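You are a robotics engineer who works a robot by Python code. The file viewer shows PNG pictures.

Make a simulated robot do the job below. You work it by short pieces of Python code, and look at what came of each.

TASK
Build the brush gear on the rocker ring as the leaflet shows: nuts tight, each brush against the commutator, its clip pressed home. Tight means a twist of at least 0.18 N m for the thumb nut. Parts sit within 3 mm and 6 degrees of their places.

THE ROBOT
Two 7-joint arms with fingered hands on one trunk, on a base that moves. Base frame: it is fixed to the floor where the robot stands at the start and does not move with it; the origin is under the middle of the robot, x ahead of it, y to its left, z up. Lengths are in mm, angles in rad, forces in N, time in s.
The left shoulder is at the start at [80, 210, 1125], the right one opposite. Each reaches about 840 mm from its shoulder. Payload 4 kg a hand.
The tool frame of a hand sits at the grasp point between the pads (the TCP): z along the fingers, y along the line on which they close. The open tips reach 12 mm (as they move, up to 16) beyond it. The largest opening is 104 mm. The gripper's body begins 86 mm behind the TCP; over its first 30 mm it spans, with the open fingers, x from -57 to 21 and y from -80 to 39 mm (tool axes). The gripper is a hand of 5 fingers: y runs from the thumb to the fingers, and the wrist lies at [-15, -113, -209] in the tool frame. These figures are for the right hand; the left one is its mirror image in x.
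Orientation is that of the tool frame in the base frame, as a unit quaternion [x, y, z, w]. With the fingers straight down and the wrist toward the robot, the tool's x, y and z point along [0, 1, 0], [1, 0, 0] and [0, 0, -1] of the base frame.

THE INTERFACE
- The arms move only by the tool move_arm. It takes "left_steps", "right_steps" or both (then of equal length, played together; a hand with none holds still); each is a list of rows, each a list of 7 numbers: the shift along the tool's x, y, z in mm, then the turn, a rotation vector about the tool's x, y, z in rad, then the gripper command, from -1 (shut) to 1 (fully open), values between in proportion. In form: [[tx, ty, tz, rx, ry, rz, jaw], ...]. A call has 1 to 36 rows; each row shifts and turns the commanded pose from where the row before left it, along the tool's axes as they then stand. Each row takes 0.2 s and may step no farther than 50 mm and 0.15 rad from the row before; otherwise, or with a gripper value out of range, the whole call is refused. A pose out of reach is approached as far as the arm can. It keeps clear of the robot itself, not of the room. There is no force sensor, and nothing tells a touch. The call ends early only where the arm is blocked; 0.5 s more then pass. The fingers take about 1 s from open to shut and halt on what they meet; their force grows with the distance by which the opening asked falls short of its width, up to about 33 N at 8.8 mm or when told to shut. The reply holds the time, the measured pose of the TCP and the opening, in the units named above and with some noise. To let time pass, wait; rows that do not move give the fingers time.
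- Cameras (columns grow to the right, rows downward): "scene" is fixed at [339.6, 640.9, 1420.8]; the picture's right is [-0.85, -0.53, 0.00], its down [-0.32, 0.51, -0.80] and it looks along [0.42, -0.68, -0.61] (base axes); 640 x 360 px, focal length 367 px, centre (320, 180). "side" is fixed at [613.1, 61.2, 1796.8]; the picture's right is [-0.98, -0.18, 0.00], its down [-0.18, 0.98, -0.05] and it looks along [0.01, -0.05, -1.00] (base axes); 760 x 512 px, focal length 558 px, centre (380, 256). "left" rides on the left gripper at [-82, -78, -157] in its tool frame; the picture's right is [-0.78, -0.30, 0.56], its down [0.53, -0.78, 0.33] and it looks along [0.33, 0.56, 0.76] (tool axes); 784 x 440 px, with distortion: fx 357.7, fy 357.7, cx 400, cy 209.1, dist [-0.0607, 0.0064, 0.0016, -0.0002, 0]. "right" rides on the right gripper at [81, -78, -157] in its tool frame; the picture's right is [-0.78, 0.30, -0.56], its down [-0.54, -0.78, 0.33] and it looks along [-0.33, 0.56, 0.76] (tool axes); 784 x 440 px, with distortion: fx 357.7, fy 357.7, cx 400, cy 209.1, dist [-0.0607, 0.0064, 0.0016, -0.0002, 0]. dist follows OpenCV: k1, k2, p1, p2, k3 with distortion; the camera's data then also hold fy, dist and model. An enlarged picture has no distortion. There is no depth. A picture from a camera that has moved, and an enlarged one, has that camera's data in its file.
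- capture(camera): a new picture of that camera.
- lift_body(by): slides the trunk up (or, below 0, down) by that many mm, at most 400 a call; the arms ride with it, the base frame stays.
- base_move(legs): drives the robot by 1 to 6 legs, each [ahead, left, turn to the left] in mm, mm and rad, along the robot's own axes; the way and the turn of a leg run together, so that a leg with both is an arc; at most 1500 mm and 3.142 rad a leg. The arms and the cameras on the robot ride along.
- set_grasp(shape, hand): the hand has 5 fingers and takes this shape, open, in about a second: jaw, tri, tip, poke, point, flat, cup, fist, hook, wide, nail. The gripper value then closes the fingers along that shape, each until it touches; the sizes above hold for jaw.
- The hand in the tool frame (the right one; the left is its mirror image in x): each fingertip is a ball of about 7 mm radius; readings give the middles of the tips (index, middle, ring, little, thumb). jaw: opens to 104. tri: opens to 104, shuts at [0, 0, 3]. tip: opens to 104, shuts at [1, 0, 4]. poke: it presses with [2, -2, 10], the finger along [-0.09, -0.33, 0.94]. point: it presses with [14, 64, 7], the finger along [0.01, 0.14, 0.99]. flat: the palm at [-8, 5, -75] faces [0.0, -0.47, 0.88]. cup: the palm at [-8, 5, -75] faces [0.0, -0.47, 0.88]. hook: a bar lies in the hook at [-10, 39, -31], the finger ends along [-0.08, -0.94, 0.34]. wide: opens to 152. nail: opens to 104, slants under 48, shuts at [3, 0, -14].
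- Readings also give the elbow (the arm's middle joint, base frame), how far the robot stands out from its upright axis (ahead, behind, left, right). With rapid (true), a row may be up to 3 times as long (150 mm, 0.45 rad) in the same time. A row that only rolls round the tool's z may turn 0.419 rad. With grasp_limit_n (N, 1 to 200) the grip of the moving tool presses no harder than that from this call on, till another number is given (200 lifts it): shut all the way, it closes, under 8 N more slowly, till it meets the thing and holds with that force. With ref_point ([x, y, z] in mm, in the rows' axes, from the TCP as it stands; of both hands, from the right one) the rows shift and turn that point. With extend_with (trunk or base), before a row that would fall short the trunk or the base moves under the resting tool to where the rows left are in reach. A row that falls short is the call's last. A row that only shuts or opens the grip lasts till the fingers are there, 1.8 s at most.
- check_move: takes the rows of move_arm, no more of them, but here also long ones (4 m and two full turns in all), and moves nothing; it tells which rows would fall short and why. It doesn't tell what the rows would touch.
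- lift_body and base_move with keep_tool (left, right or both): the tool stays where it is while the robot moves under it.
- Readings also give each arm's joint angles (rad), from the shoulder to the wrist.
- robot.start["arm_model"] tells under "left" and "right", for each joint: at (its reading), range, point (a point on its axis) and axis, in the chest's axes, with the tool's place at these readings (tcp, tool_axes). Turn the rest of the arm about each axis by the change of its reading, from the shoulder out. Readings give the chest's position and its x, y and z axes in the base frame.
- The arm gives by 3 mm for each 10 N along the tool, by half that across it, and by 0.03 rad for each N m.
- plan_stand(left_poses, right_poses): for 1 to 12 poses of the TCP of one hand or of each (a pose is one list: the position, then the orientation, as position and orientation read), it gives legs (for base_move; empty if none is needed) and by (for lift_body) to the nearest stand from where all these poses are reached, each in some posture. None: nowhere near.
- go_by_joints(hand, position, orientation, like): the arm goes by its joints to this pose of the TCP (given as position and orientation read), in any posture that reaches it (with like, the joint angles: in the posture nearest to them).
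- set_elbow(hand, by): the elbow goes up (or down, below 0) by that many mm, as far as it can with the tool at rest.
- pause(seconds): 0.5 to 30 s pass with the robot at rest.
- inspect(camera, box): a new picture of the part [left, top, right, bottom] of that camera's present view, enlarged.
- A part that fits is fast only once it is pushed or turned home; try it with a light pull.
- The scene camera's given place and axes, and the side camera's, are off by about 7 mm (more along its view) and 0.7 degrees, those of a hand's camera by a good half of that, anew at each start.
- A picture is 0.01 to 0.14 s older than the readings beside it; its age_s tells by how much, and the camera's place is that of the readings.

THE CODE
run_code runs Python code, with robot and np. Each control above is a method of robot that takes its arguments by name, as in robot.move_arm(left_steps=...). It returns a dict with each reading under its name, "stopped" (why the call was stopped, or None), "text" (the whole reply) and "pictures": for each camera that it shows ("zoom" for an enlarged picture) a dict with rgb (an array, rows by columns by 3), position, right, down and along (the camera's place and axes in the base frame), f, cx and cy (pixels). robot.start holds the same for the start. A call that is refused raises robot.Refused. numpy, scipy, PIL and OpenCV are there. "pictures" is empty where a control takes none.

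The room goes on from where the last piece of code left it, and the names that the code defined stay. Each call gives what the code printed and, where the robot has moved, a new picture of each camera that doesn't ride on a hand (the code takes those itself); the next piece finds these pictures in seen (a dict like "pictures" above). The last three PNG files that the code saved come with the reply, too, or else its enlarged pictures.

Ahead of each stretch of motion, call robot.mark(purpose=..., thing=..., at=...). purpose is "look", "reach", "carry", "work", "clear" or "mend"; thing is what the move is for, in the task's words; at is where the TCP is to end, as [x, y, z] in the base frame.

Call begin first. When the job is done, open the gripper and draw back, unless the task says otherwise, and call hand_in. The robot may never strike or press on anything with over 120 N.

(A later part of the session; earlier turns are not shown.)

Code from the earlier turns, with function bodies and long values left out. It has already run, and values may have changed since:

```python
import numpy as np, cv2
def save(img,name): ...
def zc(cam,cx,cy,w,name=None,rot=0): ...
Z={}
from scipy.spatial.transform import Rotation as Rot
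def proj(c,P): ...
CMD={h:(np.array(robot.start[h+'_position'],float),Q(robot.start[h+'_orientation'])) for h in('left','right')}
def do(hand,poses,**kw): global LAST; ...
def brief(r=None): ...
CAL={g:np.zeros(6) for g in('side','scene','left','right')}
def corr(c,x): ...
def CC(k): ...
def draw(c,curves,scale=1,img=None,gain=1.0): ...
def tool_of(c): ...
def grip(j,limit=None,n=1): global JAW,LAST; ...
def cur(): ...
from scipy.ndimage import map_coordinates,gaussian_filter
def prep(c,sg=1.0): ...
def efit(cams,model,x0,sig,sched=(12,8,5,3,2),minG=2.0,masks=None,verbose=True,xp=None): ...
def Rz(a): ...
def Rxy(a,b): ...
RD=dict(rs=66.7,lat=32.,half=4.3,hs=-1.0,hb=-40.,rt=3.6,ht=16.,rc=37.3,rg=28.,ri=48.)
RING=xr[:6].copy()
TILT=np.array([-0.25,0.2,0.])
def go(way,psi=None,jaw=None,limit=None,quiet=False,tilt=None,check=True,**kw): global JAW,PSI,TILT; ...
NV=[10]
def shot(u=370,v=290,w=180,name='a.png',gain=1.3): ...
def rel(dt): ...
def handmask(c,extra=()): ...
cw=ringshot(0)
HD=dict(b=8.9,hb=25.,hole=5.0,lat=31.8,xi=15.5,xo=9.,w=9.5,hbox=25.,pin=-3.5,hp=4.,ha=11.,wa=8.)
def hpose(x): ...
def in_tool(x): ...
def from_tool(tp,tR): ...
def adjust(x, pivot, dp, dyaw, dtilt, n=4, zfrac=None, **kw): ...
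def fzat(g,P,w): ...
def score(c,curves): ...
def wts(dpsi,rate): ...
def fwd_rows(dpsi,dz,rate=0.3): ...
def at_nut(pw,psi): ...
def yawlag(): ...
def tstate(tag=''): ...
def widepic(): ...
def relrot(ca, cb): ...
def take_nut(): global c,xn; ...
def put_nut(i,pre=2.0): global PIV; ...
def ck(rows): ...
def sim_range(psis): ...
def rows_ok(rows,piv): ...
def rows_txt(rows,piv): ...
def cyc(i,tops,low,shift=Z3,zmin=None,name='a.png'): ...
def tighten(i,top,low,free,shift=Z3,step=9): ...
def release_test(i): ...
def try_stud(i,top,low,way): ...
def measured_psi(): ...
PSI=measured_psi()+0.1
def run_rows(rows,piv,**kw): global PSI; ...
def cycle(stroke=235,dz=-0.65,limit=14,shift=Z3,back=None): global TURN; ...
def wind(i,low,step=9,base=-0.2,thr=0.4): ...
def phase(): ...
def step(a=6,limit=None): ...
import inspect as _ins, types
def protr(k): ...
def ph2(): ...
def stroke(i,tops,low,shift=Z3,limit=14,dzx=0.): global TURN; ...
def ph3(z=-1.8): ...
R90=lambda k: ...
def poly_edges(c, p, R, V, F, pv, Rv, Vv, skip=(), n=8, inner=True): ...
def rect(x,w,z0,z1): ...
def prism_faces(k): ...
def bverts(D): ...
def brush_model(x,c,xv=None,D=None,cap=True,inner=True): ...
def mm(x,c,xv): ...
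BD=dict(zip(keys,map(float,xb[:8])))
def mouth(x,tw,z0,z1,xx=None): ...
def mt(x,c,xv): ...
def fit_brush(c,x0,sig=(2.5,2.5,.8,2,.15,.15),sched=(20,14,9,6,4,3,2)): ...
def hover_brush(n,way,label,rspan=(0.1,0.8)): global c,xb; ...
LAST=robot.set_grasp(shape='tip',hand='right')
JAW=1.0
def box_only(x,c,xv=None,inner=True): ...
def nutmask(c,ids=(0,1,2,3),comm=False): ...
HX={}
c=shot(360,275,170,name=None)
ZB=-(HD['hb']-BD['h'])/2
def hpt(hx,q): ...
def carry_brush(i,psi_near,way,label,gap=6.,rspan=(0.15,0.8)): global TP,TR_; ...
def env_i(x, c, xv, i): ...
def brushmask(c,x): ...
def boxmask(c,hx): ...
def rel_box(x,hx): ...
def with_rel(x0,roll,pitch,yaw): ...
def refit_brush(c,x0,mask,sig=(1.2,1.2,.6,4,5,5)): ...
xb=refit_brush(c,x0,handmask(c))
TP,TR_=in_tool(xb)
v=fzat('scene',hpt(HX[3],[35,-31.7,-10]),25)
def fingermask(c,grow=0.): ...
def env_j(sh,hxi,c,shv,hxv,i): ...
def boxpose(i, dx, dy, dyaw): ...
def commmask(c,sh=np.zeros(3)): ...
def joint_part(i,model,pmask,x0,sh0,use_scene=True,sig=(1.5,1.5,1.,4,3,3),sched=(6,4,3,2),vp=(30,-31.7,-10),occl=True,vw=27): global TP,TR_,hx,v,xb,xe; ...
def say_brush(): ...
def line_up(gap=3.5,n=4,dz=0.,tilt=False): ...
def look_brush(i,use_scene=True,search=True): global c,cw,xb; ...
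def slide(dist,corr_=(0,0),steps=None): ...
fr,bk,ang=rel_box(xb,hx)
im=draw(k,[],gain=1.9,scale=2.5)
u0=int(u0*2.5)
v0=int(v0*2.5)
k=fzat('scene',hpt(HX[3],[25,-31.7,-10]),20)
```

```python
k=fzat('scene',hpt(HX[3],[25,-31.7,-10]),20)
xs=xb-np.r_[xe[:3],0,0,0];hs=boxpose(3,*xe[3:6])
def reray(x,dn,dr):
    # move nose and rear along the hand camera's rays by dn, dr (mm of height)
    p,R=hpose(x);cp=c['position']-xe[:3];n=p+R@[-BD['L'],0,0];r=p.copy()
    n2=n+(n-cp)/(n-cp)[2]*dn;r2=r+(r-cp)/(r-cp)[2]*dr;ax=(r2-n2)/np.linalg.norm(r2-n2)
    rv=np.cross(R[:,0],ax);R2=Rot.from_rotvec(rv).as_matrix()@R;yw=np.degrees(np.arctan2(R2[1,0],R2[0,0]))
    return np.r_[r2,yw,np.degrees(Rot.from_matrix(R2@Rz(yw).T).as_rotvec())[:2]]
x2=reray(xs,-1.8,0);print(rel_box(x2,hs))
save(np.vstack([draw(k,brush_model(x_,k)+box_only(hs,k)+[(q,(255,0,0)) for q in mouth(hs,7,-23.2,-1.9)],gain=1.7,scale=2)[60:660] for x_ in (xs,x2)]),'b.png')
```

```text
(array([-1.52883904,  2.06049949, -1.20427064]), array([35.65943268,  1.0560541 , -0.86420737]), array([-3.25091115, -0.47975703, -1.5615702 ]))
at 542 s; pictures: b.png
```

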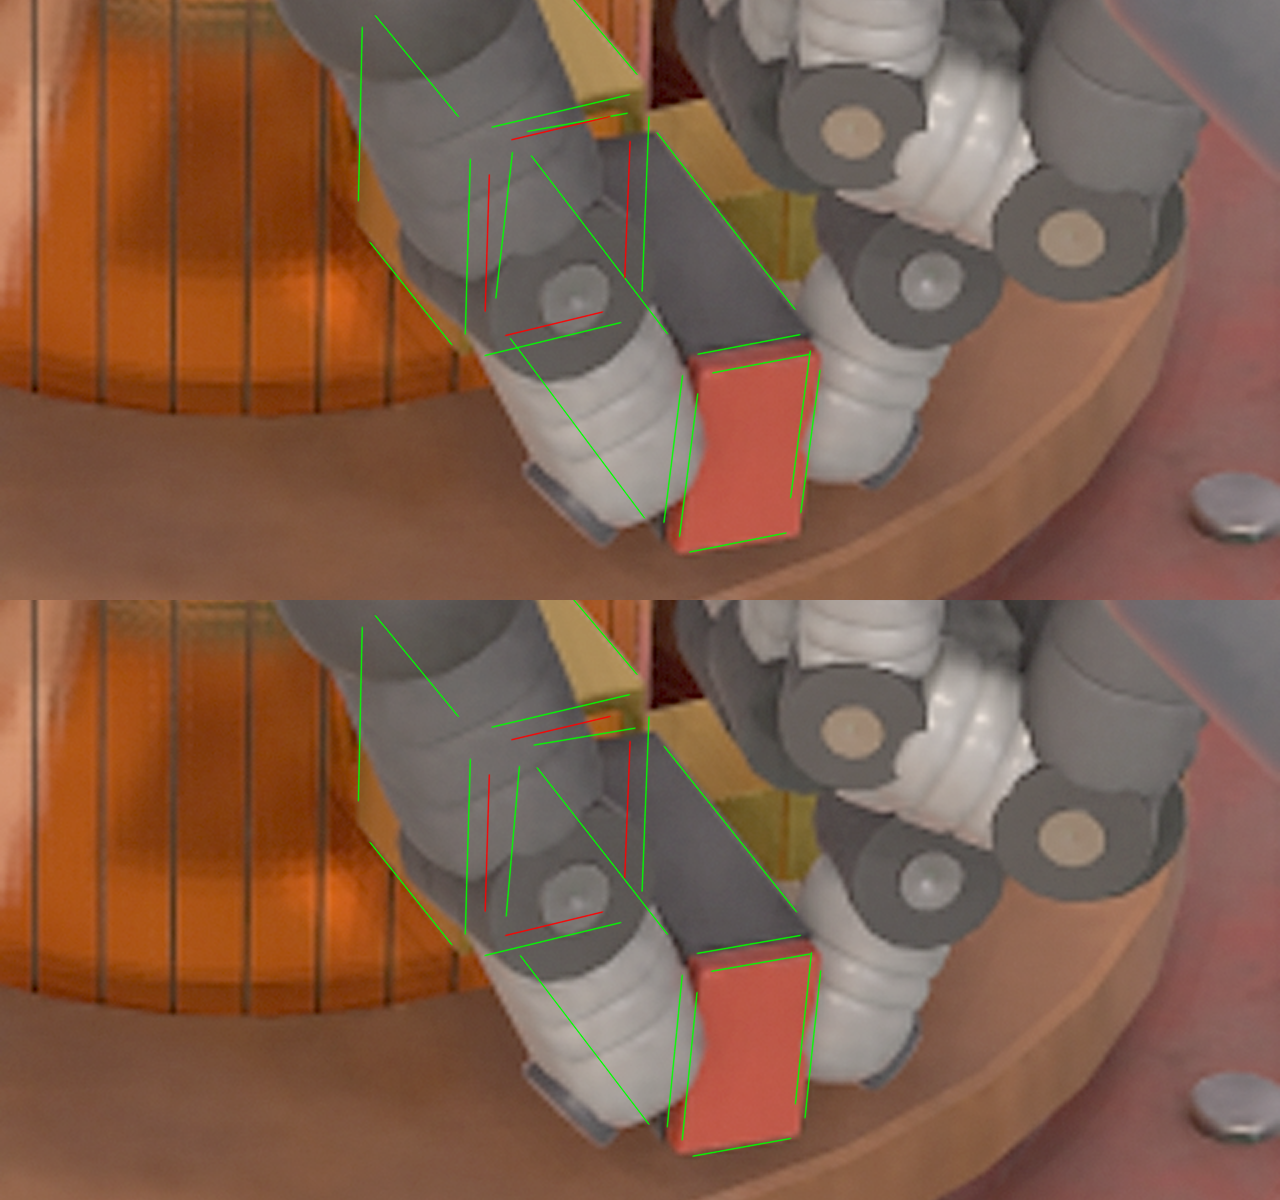

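```python
Rh=hpose(hx)[1];p,R=hpose(xb);nose=p+R@[-BD['L'],0,-BD['h']/2]
robot.mark(purpose='mend',thing='first brush: line up again with the mouth',at=rel([-4,0,0]).tolist())
adjust(xb,nose,Rh@[5.0,-1.5,0.8],0.5,(Rh@[2.5,0,0])[:2],n=3)
def pitch_prior(x0,pitch=0.):
    return x0
def brush_fit2(i,use_scene=True):
    # hand camera fit with the pitch held near that of the tool
    global c,cw,xb,hx,xe,TP,TR_,v
    c=shot(325,255,200,name=None);k='r%d_w'%NV[0];Z[k]=zc('right',290,220,400);cw=CC(k);P,R=tool_of(Z['r%d'%NV[0]])
    def bx(y):   # y: joint point in the tool (3), roll, pitch, yaw in the tool
        return from_tool(y[:3],Rot.from_rotvec(np.radians([0,0,y[5]])).as_matrix()@Rot.from_rotvec(np.radians([y[3],y[4],0])).as_matrix()@RB0)
    x0=bx(YB)
    e=efit([cw],lambda x,c,xv:env_i(x,c,xv,i),np.zeros(4),[1.8,1.8,1.2,.3],sched=(10,8,6,4,3,2),masks=[handmask(cw)|nutmask(cw)|brushmask(cw,x0)|commmask(cw)],verbose=False)
    hx0=HX[i]+np.r_[e[:3],0,0,0];mk=handmask(c)|boxmask(c,hx0)
    y0=max((YB+[dx,dy,0,0,0,yw] for dx in (-1,0,1) for dy in (-1,-.5,0,.5,1) for yw in np.arange(-7,7.1,1.)),key=lambda y:score(c,brush_model(bx(y),c)))
    v=fzat('scene',hpt(HX[i],(25,-31.7,-10)),24)
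    def m(x,k,xv):
        if k.get('env'): return env_j(x[6:9],boxpose(i,*x[9:12]),k,xv[6:9],boxpose(i,*xv[9:12]),i)
        s=(lambda y:bx(y[:6])-np.r_[y[6:9],0,0,0]) if k.get('fixed') else (lambda y:bx(y[:6]))
        return brush_model(s(x),k,s(xv))
    x0=bx(y0);cams=[c,dict(c,env=True),dict(cw,env=True)]+([v] if use_scene else [])
    masks=[mk]+[handmask(k)|nutmask(k)|brushmask(k,x0)|commmask(k,e[:3]) for k in (c,cw)]+[fingermask(v)|nutmask(v)|(boxmask(v,HX[i])&(i in(1,2)))]
    x=efit(cams,m,np.r_[y0,e[:3],0,0,0],[1.5,1.5,.4,2,.25,4,1.8,1.8,1.2,.35,.35,.6],sched=(7,5,4,3,2),masks=masks,minG=1.0,xp=np.r_[y0[:2],ZT,y0[3],0,y0[5],0,0,0,0,0,0])
    YB[:]=x[:6];xb=bx(x[:6]);hx=boxpose(i,*x[9:12])+np.r_[x[6:9],0,0,0];xe=x[6:];TP,TR_=in_tool(xb)
    im=[draw(c,m(x,c,x)+m(x,dict(c,env=True),x),gain=1.6),np.pad(draw(v,m(x,v,x)+box_only(boxpose(i,*x[9:12]),v),gain=1.6),((0,0),(0,144),(0,0)))]
    save(np.vstack(im),'a.png');save(draw(v,[],gain=1.7,scale=1.6),'b.png');print('YB',YB.round(2));return say_brush()
RB0=np.diag([-1.,1,-1]);ZT=-4.7
rv=np.degrees(Rot.from_matrix(TR_@RB0.T).as_rotvec());YB=np.r_[-1,-2.2,ZT,rv[0],0,rv[2]];print(rv)
brush_fit2(3);print(LAST['right_fingertips'])
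```

```text
t 543.1 P [ 748.7 -118.5  823.7] err [0.5 2.2 0.8] rot err deg [ 0.12 -0.01 -0.28] w 5.3 tips [0.9, 7.7, 3.5] [2.3, -13.2, 2.0] elbow [532.3, 92.8, 1032.1] q [-0.96  1.25  1.57  1.47 -1.9  -1.78  1.9 ]
[ 3.06261947  2.6487562  -5.30866533]
fit n 329 of 1036 med 0.43 inl 0.82
YB [-0.25 -1.22 -4.81  4.99 -0.    0.89]
env [-0.32  1.41  0.6  -0.68 -0.09 -0.51] in tool [-0.25 -1.22 -4.81] nose [-1.78  4.01  0.68] rear [35.24  0.33  0.48] roll pitch yaw [-2.6  0.4 -5.7]
[[0.9, 7.7, 3.5], [-7.7, -2.6, -57.8], [-25.3, -4.0, -64.3], [-37.3, -4.4, -70.3], [2.3, -13.2, 2.0]]
at 543 s; pictures: scene, side, a.png, b.png
```

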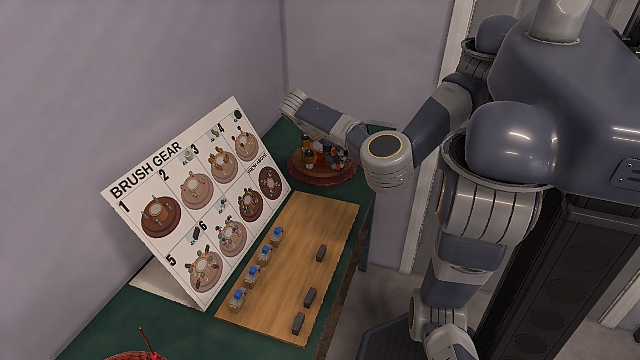

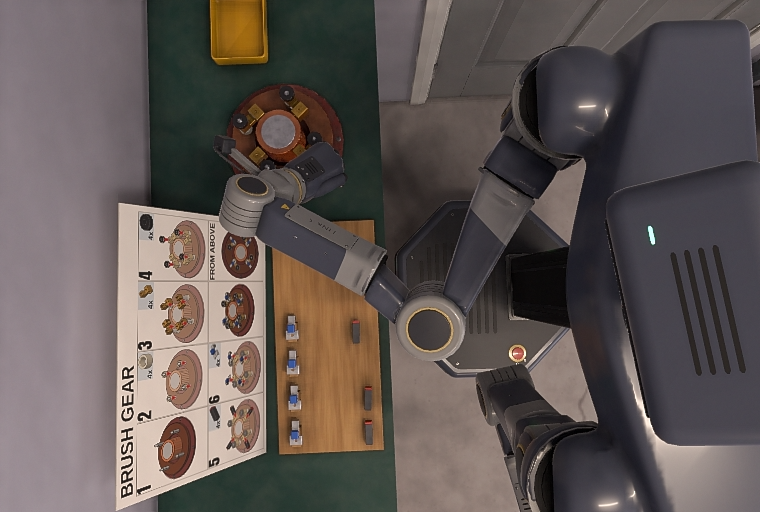

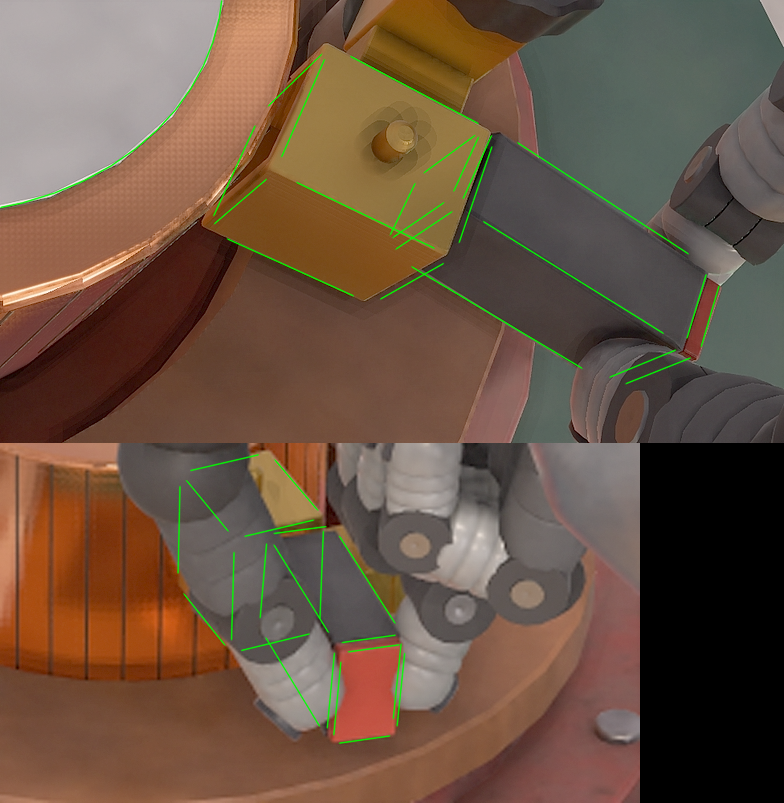

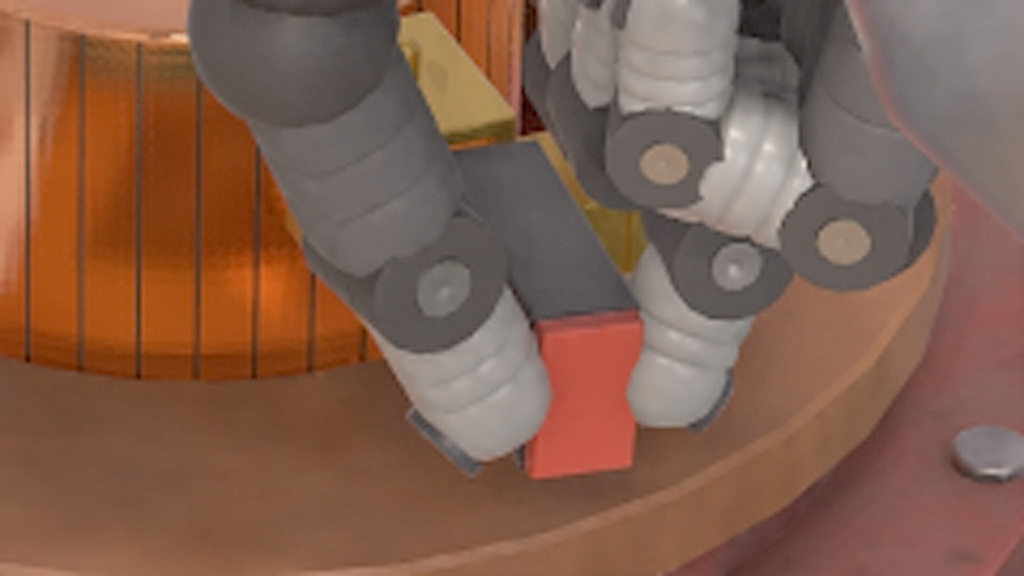

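```python
fr,bk,ang=rel_box(xb,hx);Rh=hpose(hx)[1];p,R=hpose(xb);nose=p+R@[-BD['L'],0,-BD['h']/2]
P,_=tool_of(Z['r%d'%NV[0]]);dR=Rxy(*(Rh@[1.5,0,0])[:2])@Rz(-ang[2]);mv=Rh@(np.array([2.0,0,0])-fr)+(dR-np.eye(3))@(P-nose)
go([cur()+Rh[:,0]*2.5,cur()+mv],PSI-ang[2],tilt=TILT[:2]+(Rh@[1.5,0,0])[:2],minn=4,rspan=(0.3,1))
brush_fit2(3);print(LAST['right_fingertips'])
```

```text
t 544.3 P [ 747.4 -115.5  823.7] err [2.  2.7 1.4] rot err deg [ 0.35 -0.09 -0.51] w 5.7 tips [0.9, 7.7, 3.5] [3.2, -13.1, 2.4] elbow [517.2, 92.3, 1025.6] q [-1.01  1.23  1.56  1.48 -1.91 -1.76  1.83]
fit n 315 of 1052 med 0.47 inl 0.84
YB [ 0.37 -1.24 -4.98  5.69  0.03  7.26]
env [-0.79  1.76  0.33 -0.38 -0.12 -0.33] in tool [ 0.37 -1.24 -4.98] nose [0.78 4.16 0.35] rear [37.73 -0.15  0.03] roll pitch yaw [-2.   0.6 -6.6]
[[0.9, 7.7, 3.5], [-7.7, -2.6, -57.8], [-25.3, -4.0, -64.3], [-37.3, -4.4, -70.3], [3.2, -13.1, 2.4]]
at 544 s; pictures: scene, side, a.png, b.png
```

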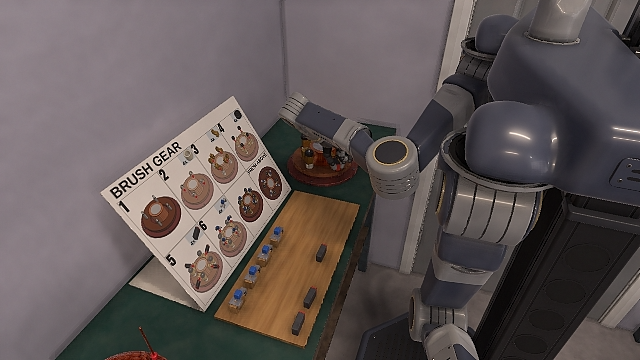

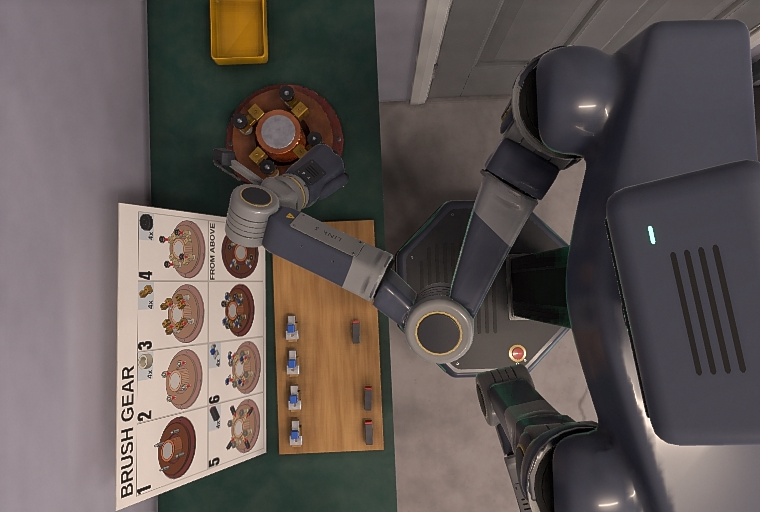

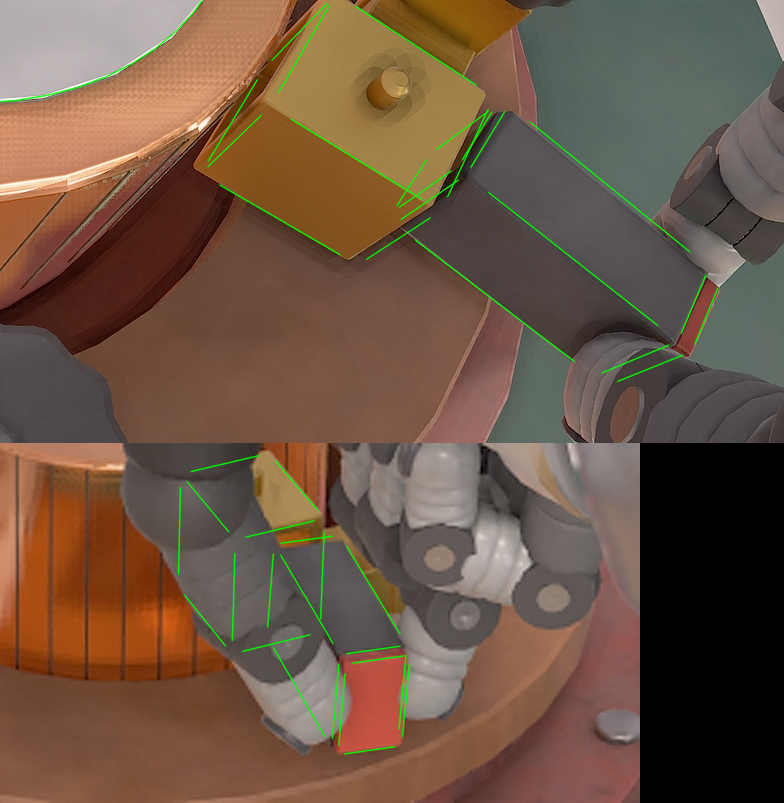

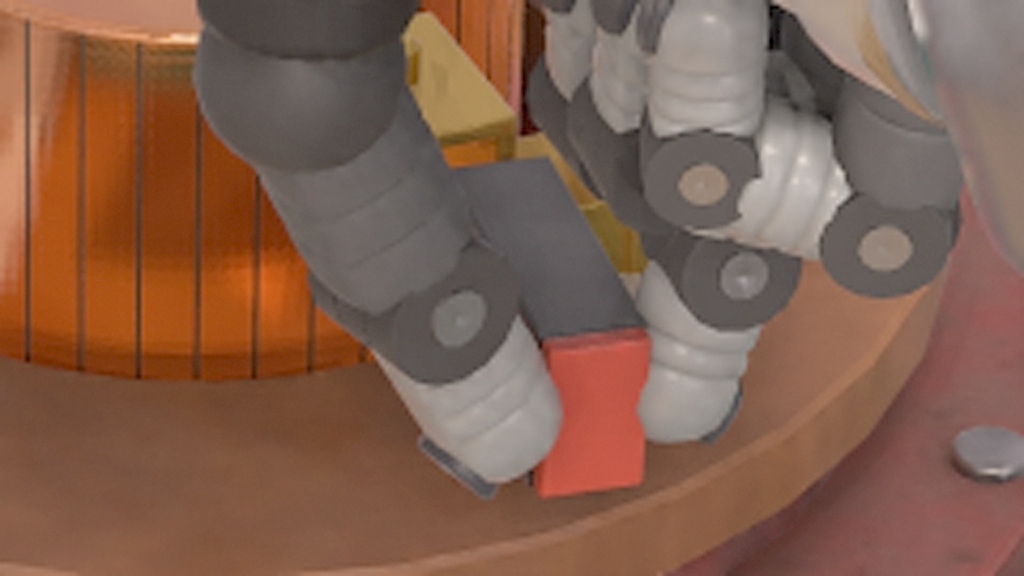

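```python
grip(-1,9,2)
brush_fit2(3);print(LAST['right_fingertips'])
```

```text
grip w 6.5 [[1.7, 7.9, 4.4], [-7.7, -2.6, -57.8], [0.7, -14.0, 2.2]] None
fit n 356 of 1052 med 0.48 inl 0.78
YB [-0.49 -2.67 -4.86  5.04  0.02 -0.33]
env [-0.83  1.62  0.23 -1.24 -0.08 -0.57] in tool [-0.49 -2.67 -4.86] nose [ 3.02 -2.39 -0.39] rear [40.22 -1.65 -0.37] roll pitch yaw [-1.4 -0.   1.1]
[[1.7, 7.9, 4.4], [-7.7, -2.6, -57.8], [-25.3, -4.0, -64.3], [-37.3, -4.4, -70.3], [0.7, -14.0, 2.2]]
at 545 s; pictures: scene, side, a.png, b.png
```

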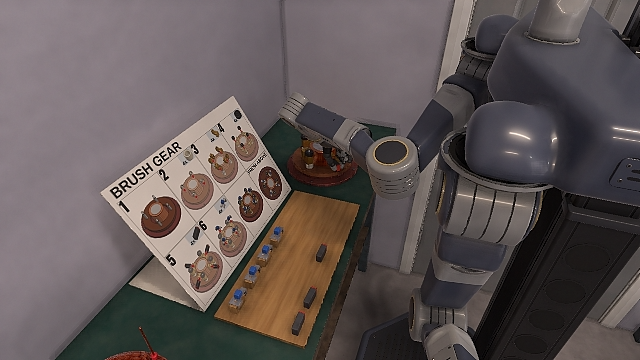

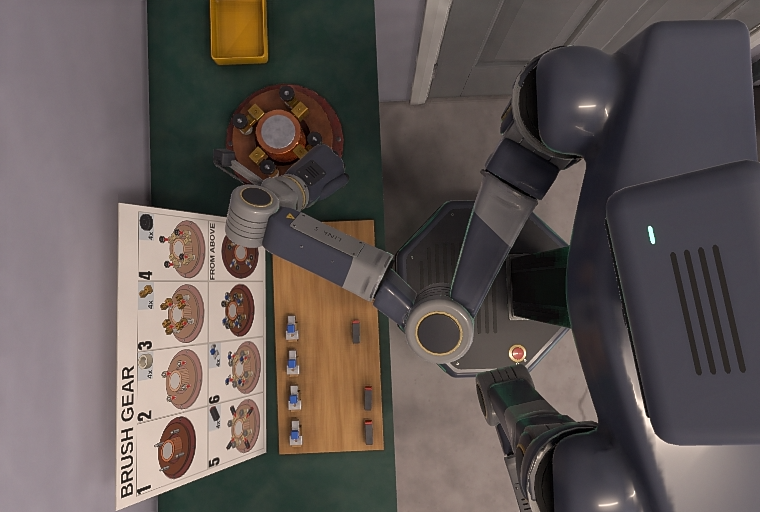

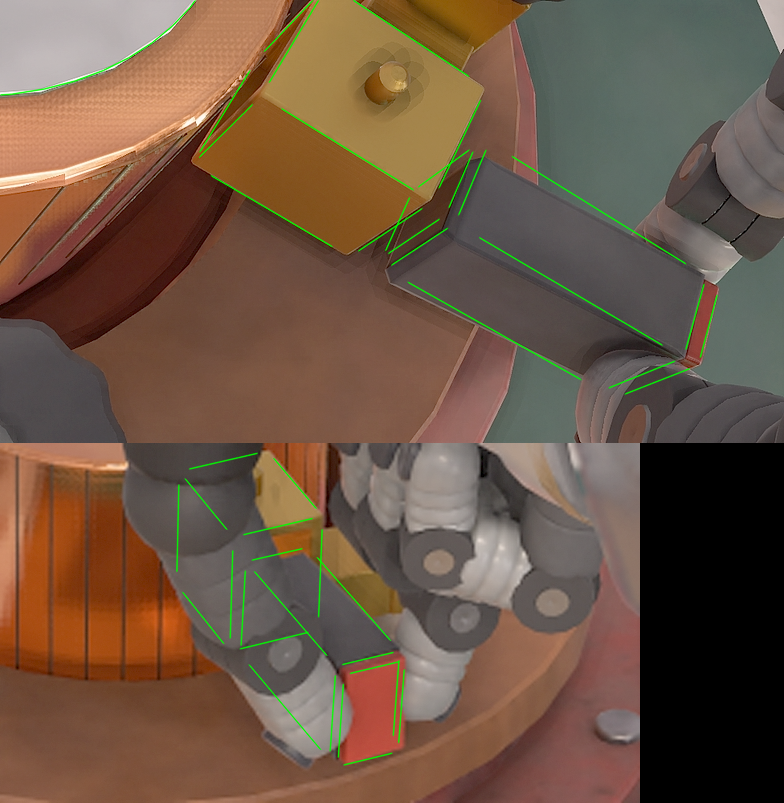

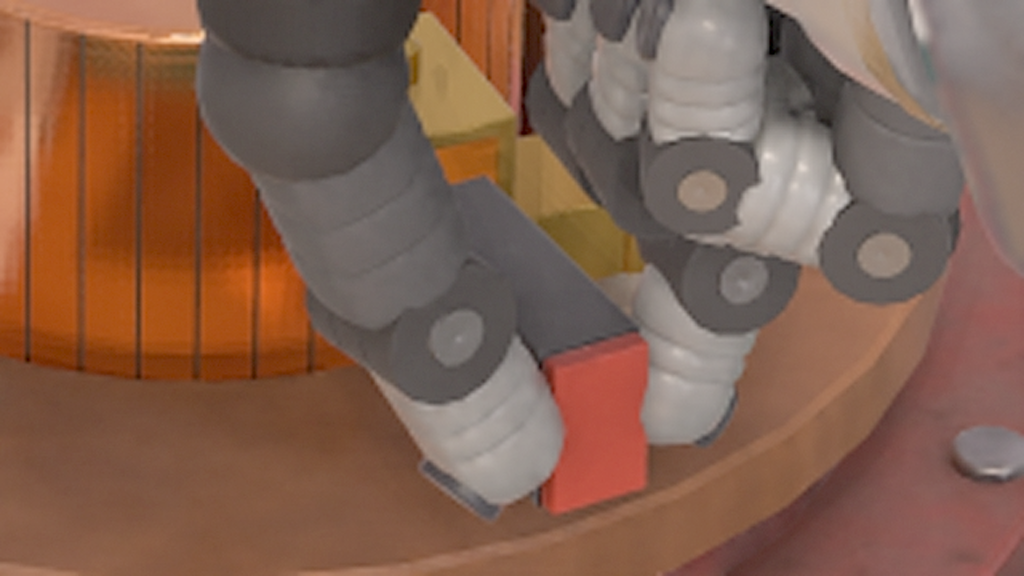

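```python
src=_ins.getsource(brush_fit2).replace("y0=max((YB+[dx,dy,0,0,0,yw] for dx in (-1,0,1) for dy in (-1,-.5,0,.5,1) for yw in np.arange(-7,7.1,1.)),key=lambda y:score(c,brush_model(bx(y),c)))",
"""sc_=lambda y:mscore(c,brush_model(bx(y),c),mk,imc);imc=prep(c)
    y0=max((YB+[0,dy,0,0,0,yw] for dy in np.arange(-2,2.1,.5) for yw in np.arange(-12,12.1,1.)),key=sc_)
    for _ in range(2):
        y0=max((y0+[dx,dy,0,ro,0,yw] for dx in (-1,-.5,0,.5,1) for dy in (-.4,0,.4) for yw in (-.7,0,.7) for ro in (-3,-1.5,0,1.5,3)),key=sc_)""")
def mscore(c,curves,mask,im):
    UV=[proj(c,k) for k in curves];uv=np.vstack(UV);tn=np.vstack([np.gradient(k,axis=0) for k in UV]);tn/=np.linalg.norm(tn,axis=1,keepdims=True)+1e-9;nm=tn[:,::-1]*[1,-1]
    H,W=mask.shape;ok=~mask[np.clip(uv[:,1].astype(int),0,H-1),np.clip(uv[:,0].astype(int),0,W-1)]
    f=lambda q:np.stack([map_coordinates(im[...,k],[q[:,1]-.5,q[:,0]-.5],order=1,mode='nearest') for k in range(3)],1)
    return np.sqrt(np.minimum(np.linalg.norm(f(uv+2*nm)-f(uv-2*nm),axis=1),40))[ok].sum()
exec(src)
brush_fit2(3)
```

```text
fit n 385 of 1056 med 0.47 inl 0.82
YB [-0.71 -2.66 -4.95  2.03 -0.06 -4.19]
env [-0.83  1.61  0.19 -1.32 -0.04 -0.25] in tool [-0.71 -2.66 -4.95] nose [ 3.47 -4.47 -0.47] rear [40.55 -1.44 -0.24] roll pitch yaw [ 1.6 -0.3  4.7]
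at 545 s; pictures: a.png, b.png
```

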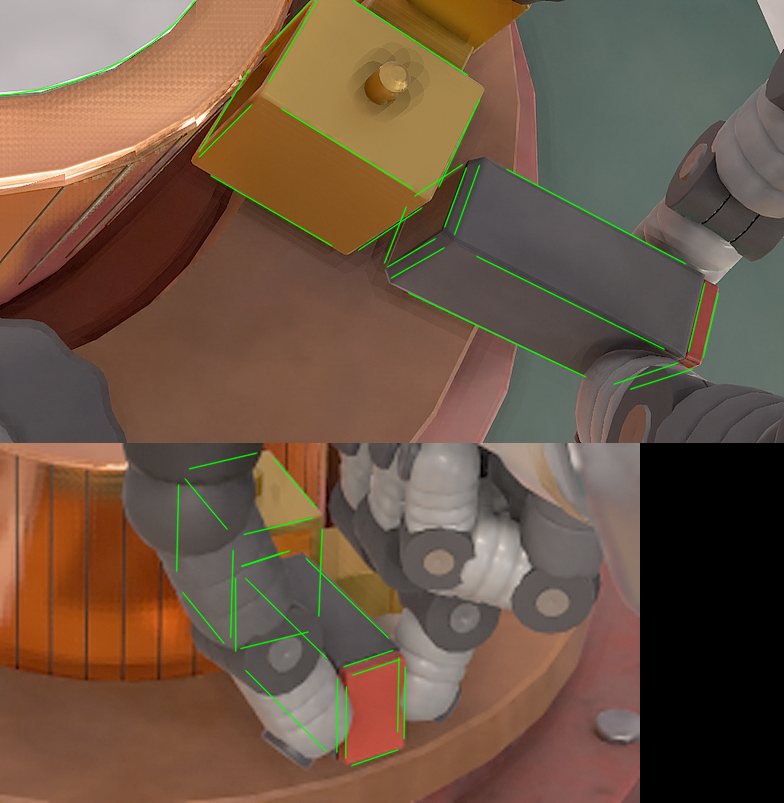

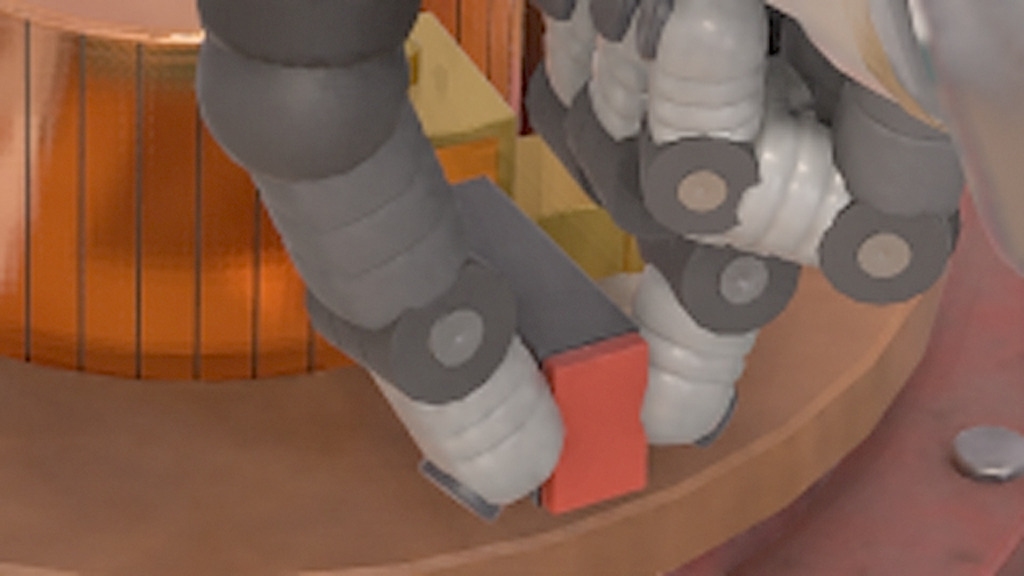

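```python
line_up(2.0,n=3,tilt=True,dz=0.2)
brush_fit2(3);print(LAST['right_fingertips'])
```

```text
t 546.1 P [ 746.8 -117.6  823.4] err [1.5 2.6 0.7] rot err deg [-0.08 -0.12 -0.43] w 5.9 tips [2.9, 8.2, 5.1] [-0.1, -14.4, 2.6] elbow [528.3, 94.7, 1033.3] q [-0.98  1.26  1.58  1.49 -1.91 -1.76  1.88]
fit n 363 of 1052 med 0.47 inl 0.82
YB [-0.5  -2.45 -4.62  2.85  0.02 -6.45]
env [-1.66  0.97  0.51 -1.2  -0.05 -0.44] in tool [-0.5  -2.45 -4.62] nose [ 1.12 -0.81  0.24] rear [38.29  0.9  -0.03] roll pitch yaw [-0.6  0.4  2.6]
[[2.9, 8.2, 5.1], [-7.7, -2.6, -57.8], [-25.3, -4.0, -64.3], [-37.3, -4.4, -70.3], [-0.1, -14.4, 2.6]]
at 546 s; pictures: scene, side, a.png, b.png
```

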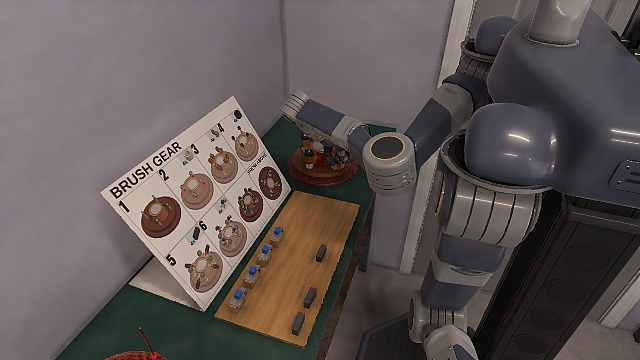

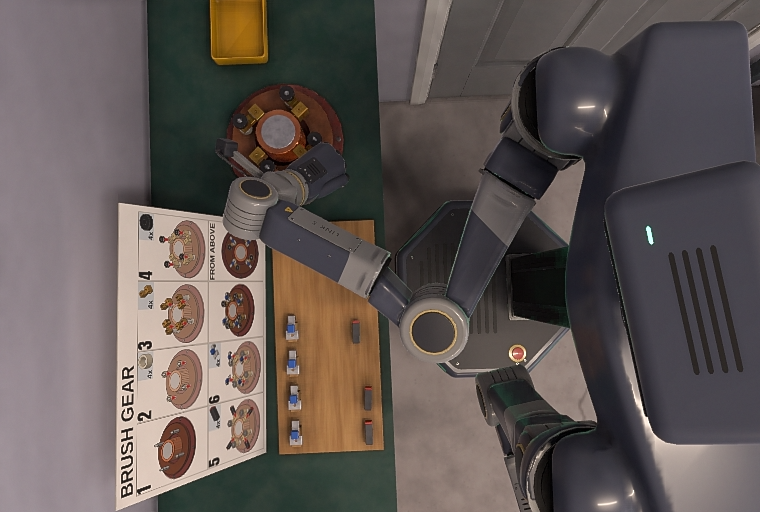

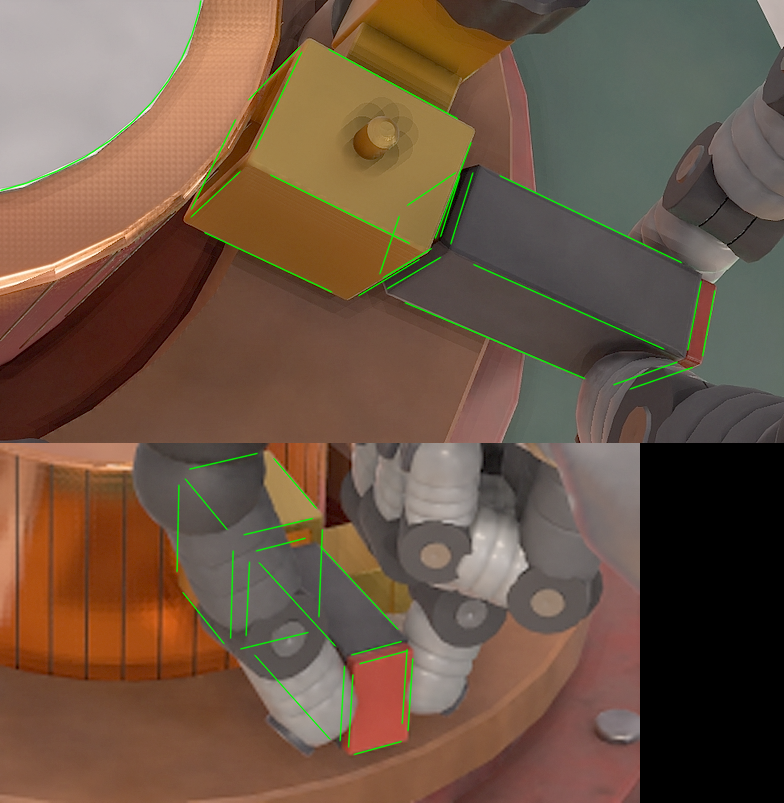

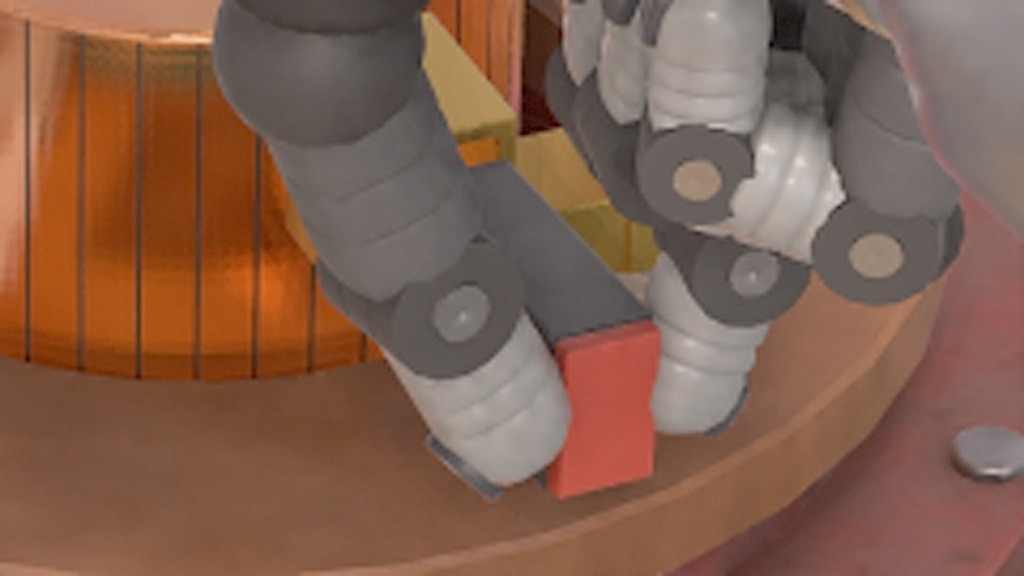

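```python
robot.mark(purpose='carry',thing='first brush into its box',at=(cur()-hpose(hx)[1][:,0]*20).round(1).tolist())
slide(7,(0.1,0.0),steps=[1.2,2.6,4.0,5.5,7])
brush_fit2(3);print(LAST['right_fingertips'])
```

```text
t 547.4 P [ 752.4 -122.1  823.8] err [1.4 2.1 1.1] rot err deg [-0.01 -0.27 -0.28] w 5.9 tips [2.9, 8.2, 5.1] [-0.1, -14.4, 2.6] elbow [532.3, 91.3, 1032.4] q [-0.96  1.25  1.57  1.48 -1.91 -1.76  1.88]
fit n 343 of 1004 med 0.51 inl 0.84
YB [-0.41 -2.58 -4.78  2.52 -0.01 -6.39]
env [-0.56  1.09 -0.21 -0.34  0.05 -0.43] in tool [-0.41 -2.58 -4.78] nose [-6.3  -0.66  0.55] rear [30.86  1.08  0.33] roll pitch yaw [-0.3  0.3  2.7]
[[2.9, 8.2, 5.1], [-7.7, -2.6, -57.8], [-25.3, -4.0, -64.3], [-37.3, -4.4, -70.3], [-0.1, -14.4, 2.6]]
at 547 s; pictures: scene, side, a.png, b.png
```

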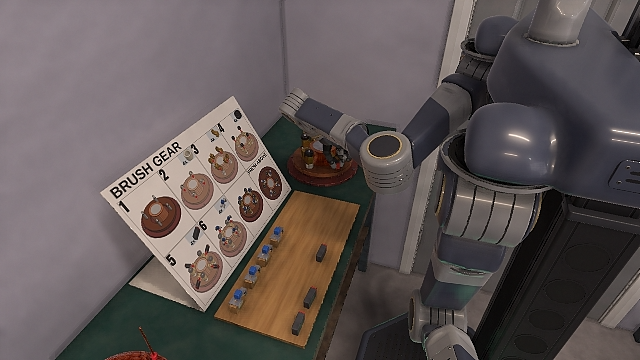

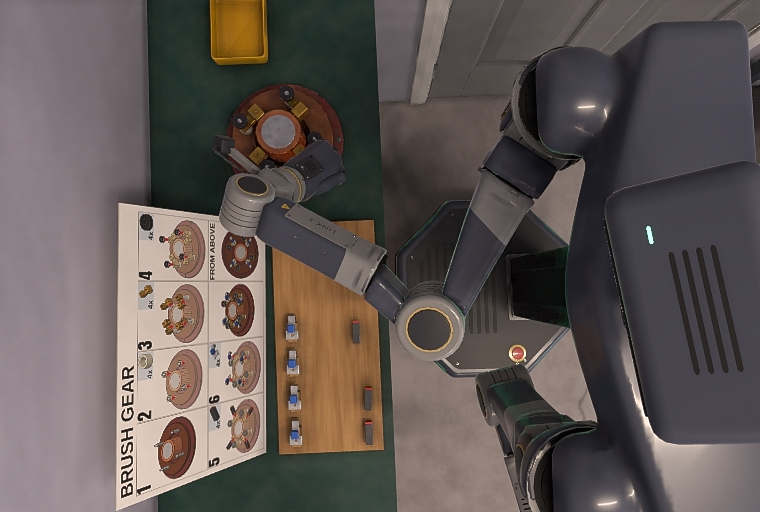

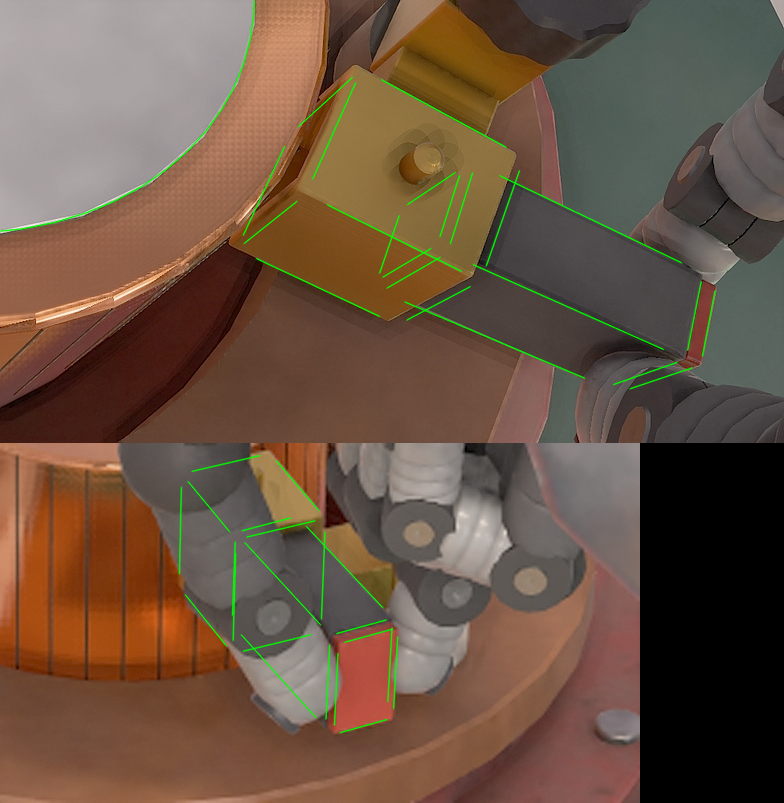

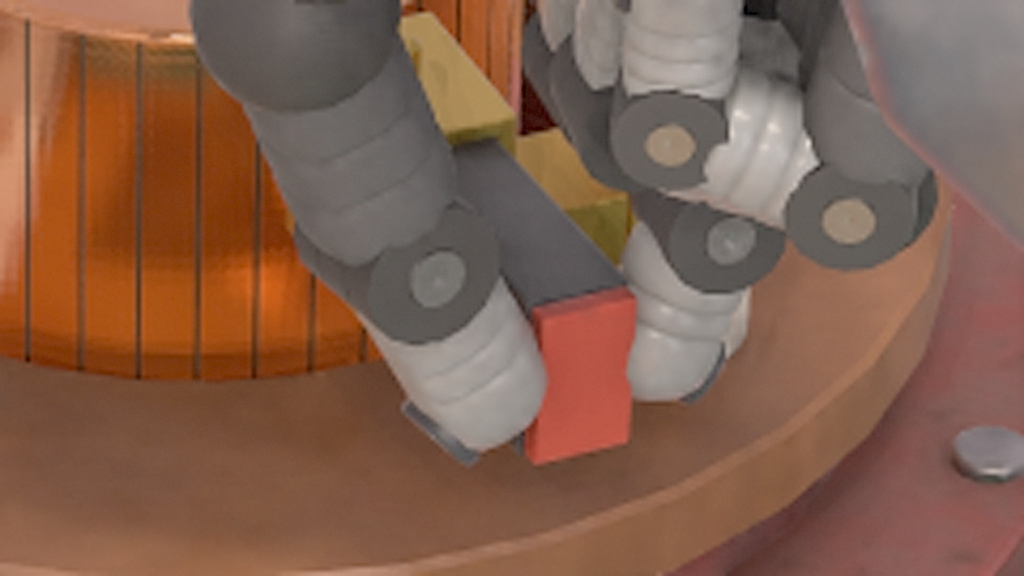

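```python
def tcp_h():
    P,_=tool_of(Z['r%d'%NV[0]]);p,R=hpose(hx);return R.T@(P-p)
def slide_in(to=24.0):
    global JAW,XH
    fr,bk,ang=rel_box(xb,hx);Rh=hpose(hx)[1];XH=tcp_h()[0];dist=XH-to;R=CMD['right'][1];p0=cur();n=int(np.ceil(dist/5))
    ps=[(p0+Rh@[-dist*s,-bk[1]*s,-bk[2]*s*0.7],R,-1) for s in np.linspace(0,1,n+1)[1:]]
    do('right',ps);brief();XH=to
slide_in()
c=shot(325,255,200,name=None);save(draw(c,[],gain=1.6),'a.png');print(LAST['right_fingertips'])
save(draw(fzat('scene',hpt(HX[3],(15,-31.7,-10)),40),[],gain=1.7,scale=1.6),'b.png')
```

```text
t 548.5 P [ 765.8 -131.3  823.7] err [1.7 0.6 1.2] rot err deg [-0.12 -0.23 -0.28] w 6.0 tips [1.5, 7.2, 4.1] [0.9, -14.8, 3.1] elbow [547.5, 87.0, 1028.8] q [-0.91  1.25  1.56  1.43 -1.91 -1.76  1.87]
[[1.5, 7.2, 4.1], [-7.7, -2.6, -57.8], [-25.3, -4.0, -64.3], [-37.3, -4.4, -70.3], [0.9, -14.8, 3.1]]
at 549 s; pictures: scene, side, a.png, b.png
```

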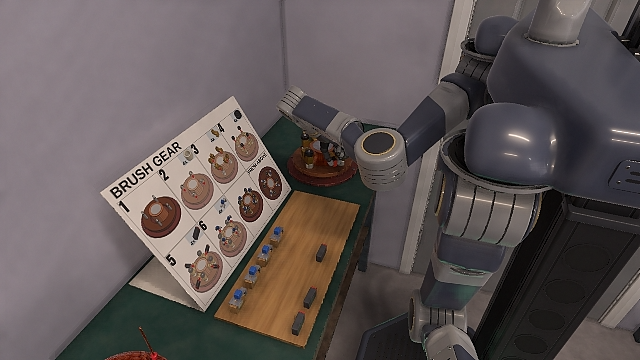

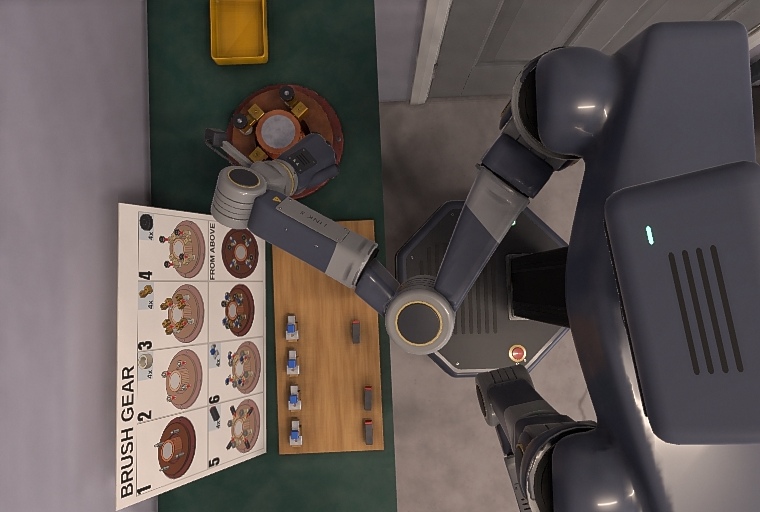

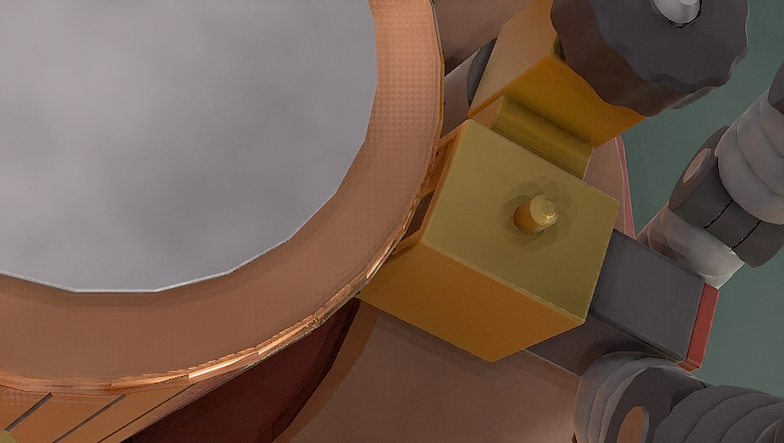

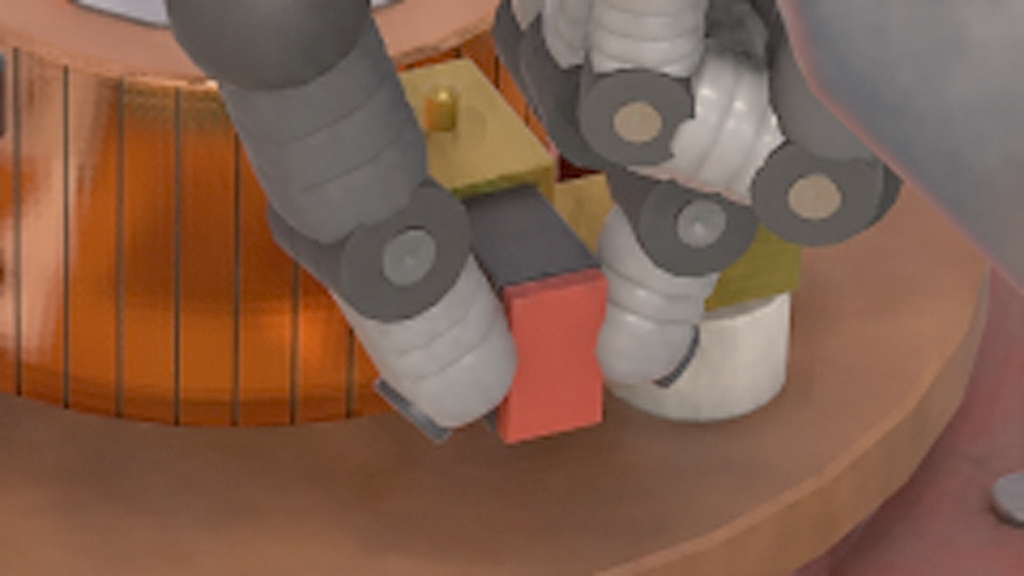

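```python
robot.mark(purpose='work',thing='push first brush against the commutator',at=(cur()-hpose(hx)[1][:,0]*8).round(1).tolist())
slide(8,(0,0),steps=[2.5,5,6.8,8])
def brush_gap(i,tag=''):
    # the brush lies in its box: fit only how far it is in, with the ring and the box, in the hand camera
    global c,cw,xe,hx
    c=shot(345,265,180,name=None);k='r%d_w'%NV[0];Z[k]=zc('right',290,220,400);cw=CC(k)
    bx=lambda h,s,dy=0,dz=0:np.r_[hpt(h,[s,-HD['lat']+dy,ZB+dz]),h[3:]]
    e=efit([cw],lambda x,c,xv:env_i(x,c,xv,i),np.zeros(4),[1.8,1.8,1.2,.3],sched=(10,8,6,4,3,2),masks=[handmask(cw)|nutmask(cw)|commmask(cw)],verbose=False)
    hx0=HX[i]+np.r_[e[:3],0,0,0];mk=handmask(c)|boxmask(c,hx0);imc=prep(c)
    s0=max(np.arange(13,27,.5),key=lambda s:mscore(c,brush_model(bx(hx0,s),c),mk,imc))
    def m(x,k,xv):
        if k.get('env'): return env_j(x[3:6],boxpose(i,*x[6:9]),k,xv[3:6],boxpose(i,*xv[6:9]),i)
        s=lambda y:bx(boxpose(i,*y[6:9])+np.r_[y[3:6],0,0,0],*y[:3]);return brush_model(s(x),k,s(xv))
    x=efit([c,dict(c,env=True),dict(cw,env=True)],m,np.r_[s0,0,0,e[:3],0,0,0],[2,.4,.3,1.8,1.8,1.2,.6,.35,.6],sched=(9,7,5,4,3,2),masks=[mk]+[handmask(k)|nutmask(k)|brushmask(k,bx(hx0,s0))|commmask(k,e[:3]) for k in (c,cw)],minG=1.0,xp=np.r_[s0,np.zeros(8)])
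    hx=boxpose(i,*x[6:9])+np.r_[x[3:6],0,0,0];xe=x[3:];nose=hpt(hx,[x[0]-BD['L'],-HD['lat'],0]);gap=np.linalg.norm((nose-RING[:3]-x[3:6])[:2])-RD['rc']
    print(tag,'joint at',x[:3].round(2),'env',xe.round(2),'gap to commutator',round(gap,2),'tcp_h',tcp_h().round(1),LAST['right_fingertips'][0],LAST['right_fingertips'][4])
    save(draw(c,m(x,c,x)+m(x,dict(c,env=True),x),gain=1.6),'a.png');save(draw(fzat('scene',hpt(HX[i],(5,-31.7,-10)),40),[],gain=1.7,scale=1.6),'b.png');return gap
brush_gap(3)
```

```text
t 549.4 P [ 770.5 -134.3  823.3] err [-0.2  2.1  0.8] rot err deg [-0.05 -0.02 -0.43] w 6.0 tips [1.5, 7.2, 4.1] [1.3, -13.1, 3.5] elbow [555.1, 84.2, 1028.7] q [-0.88  1.25  1.55  1.41 -1.91 -1.76  1.87]
fit n 295 of 925 med 0.4 inl 0.79
 joint at [13.77  0.09  0.01] env [-0.73  0.81  0.93 -0.25 -0.   -0.51] gap to commutator -3.92 tcp_h [ 17.8 -29.5  -7.6] [1.5, 7.2, 4.1] [1.3, -13.1, 3.5]
at 549 s; pictures: scene, side, a.png, b.png
```

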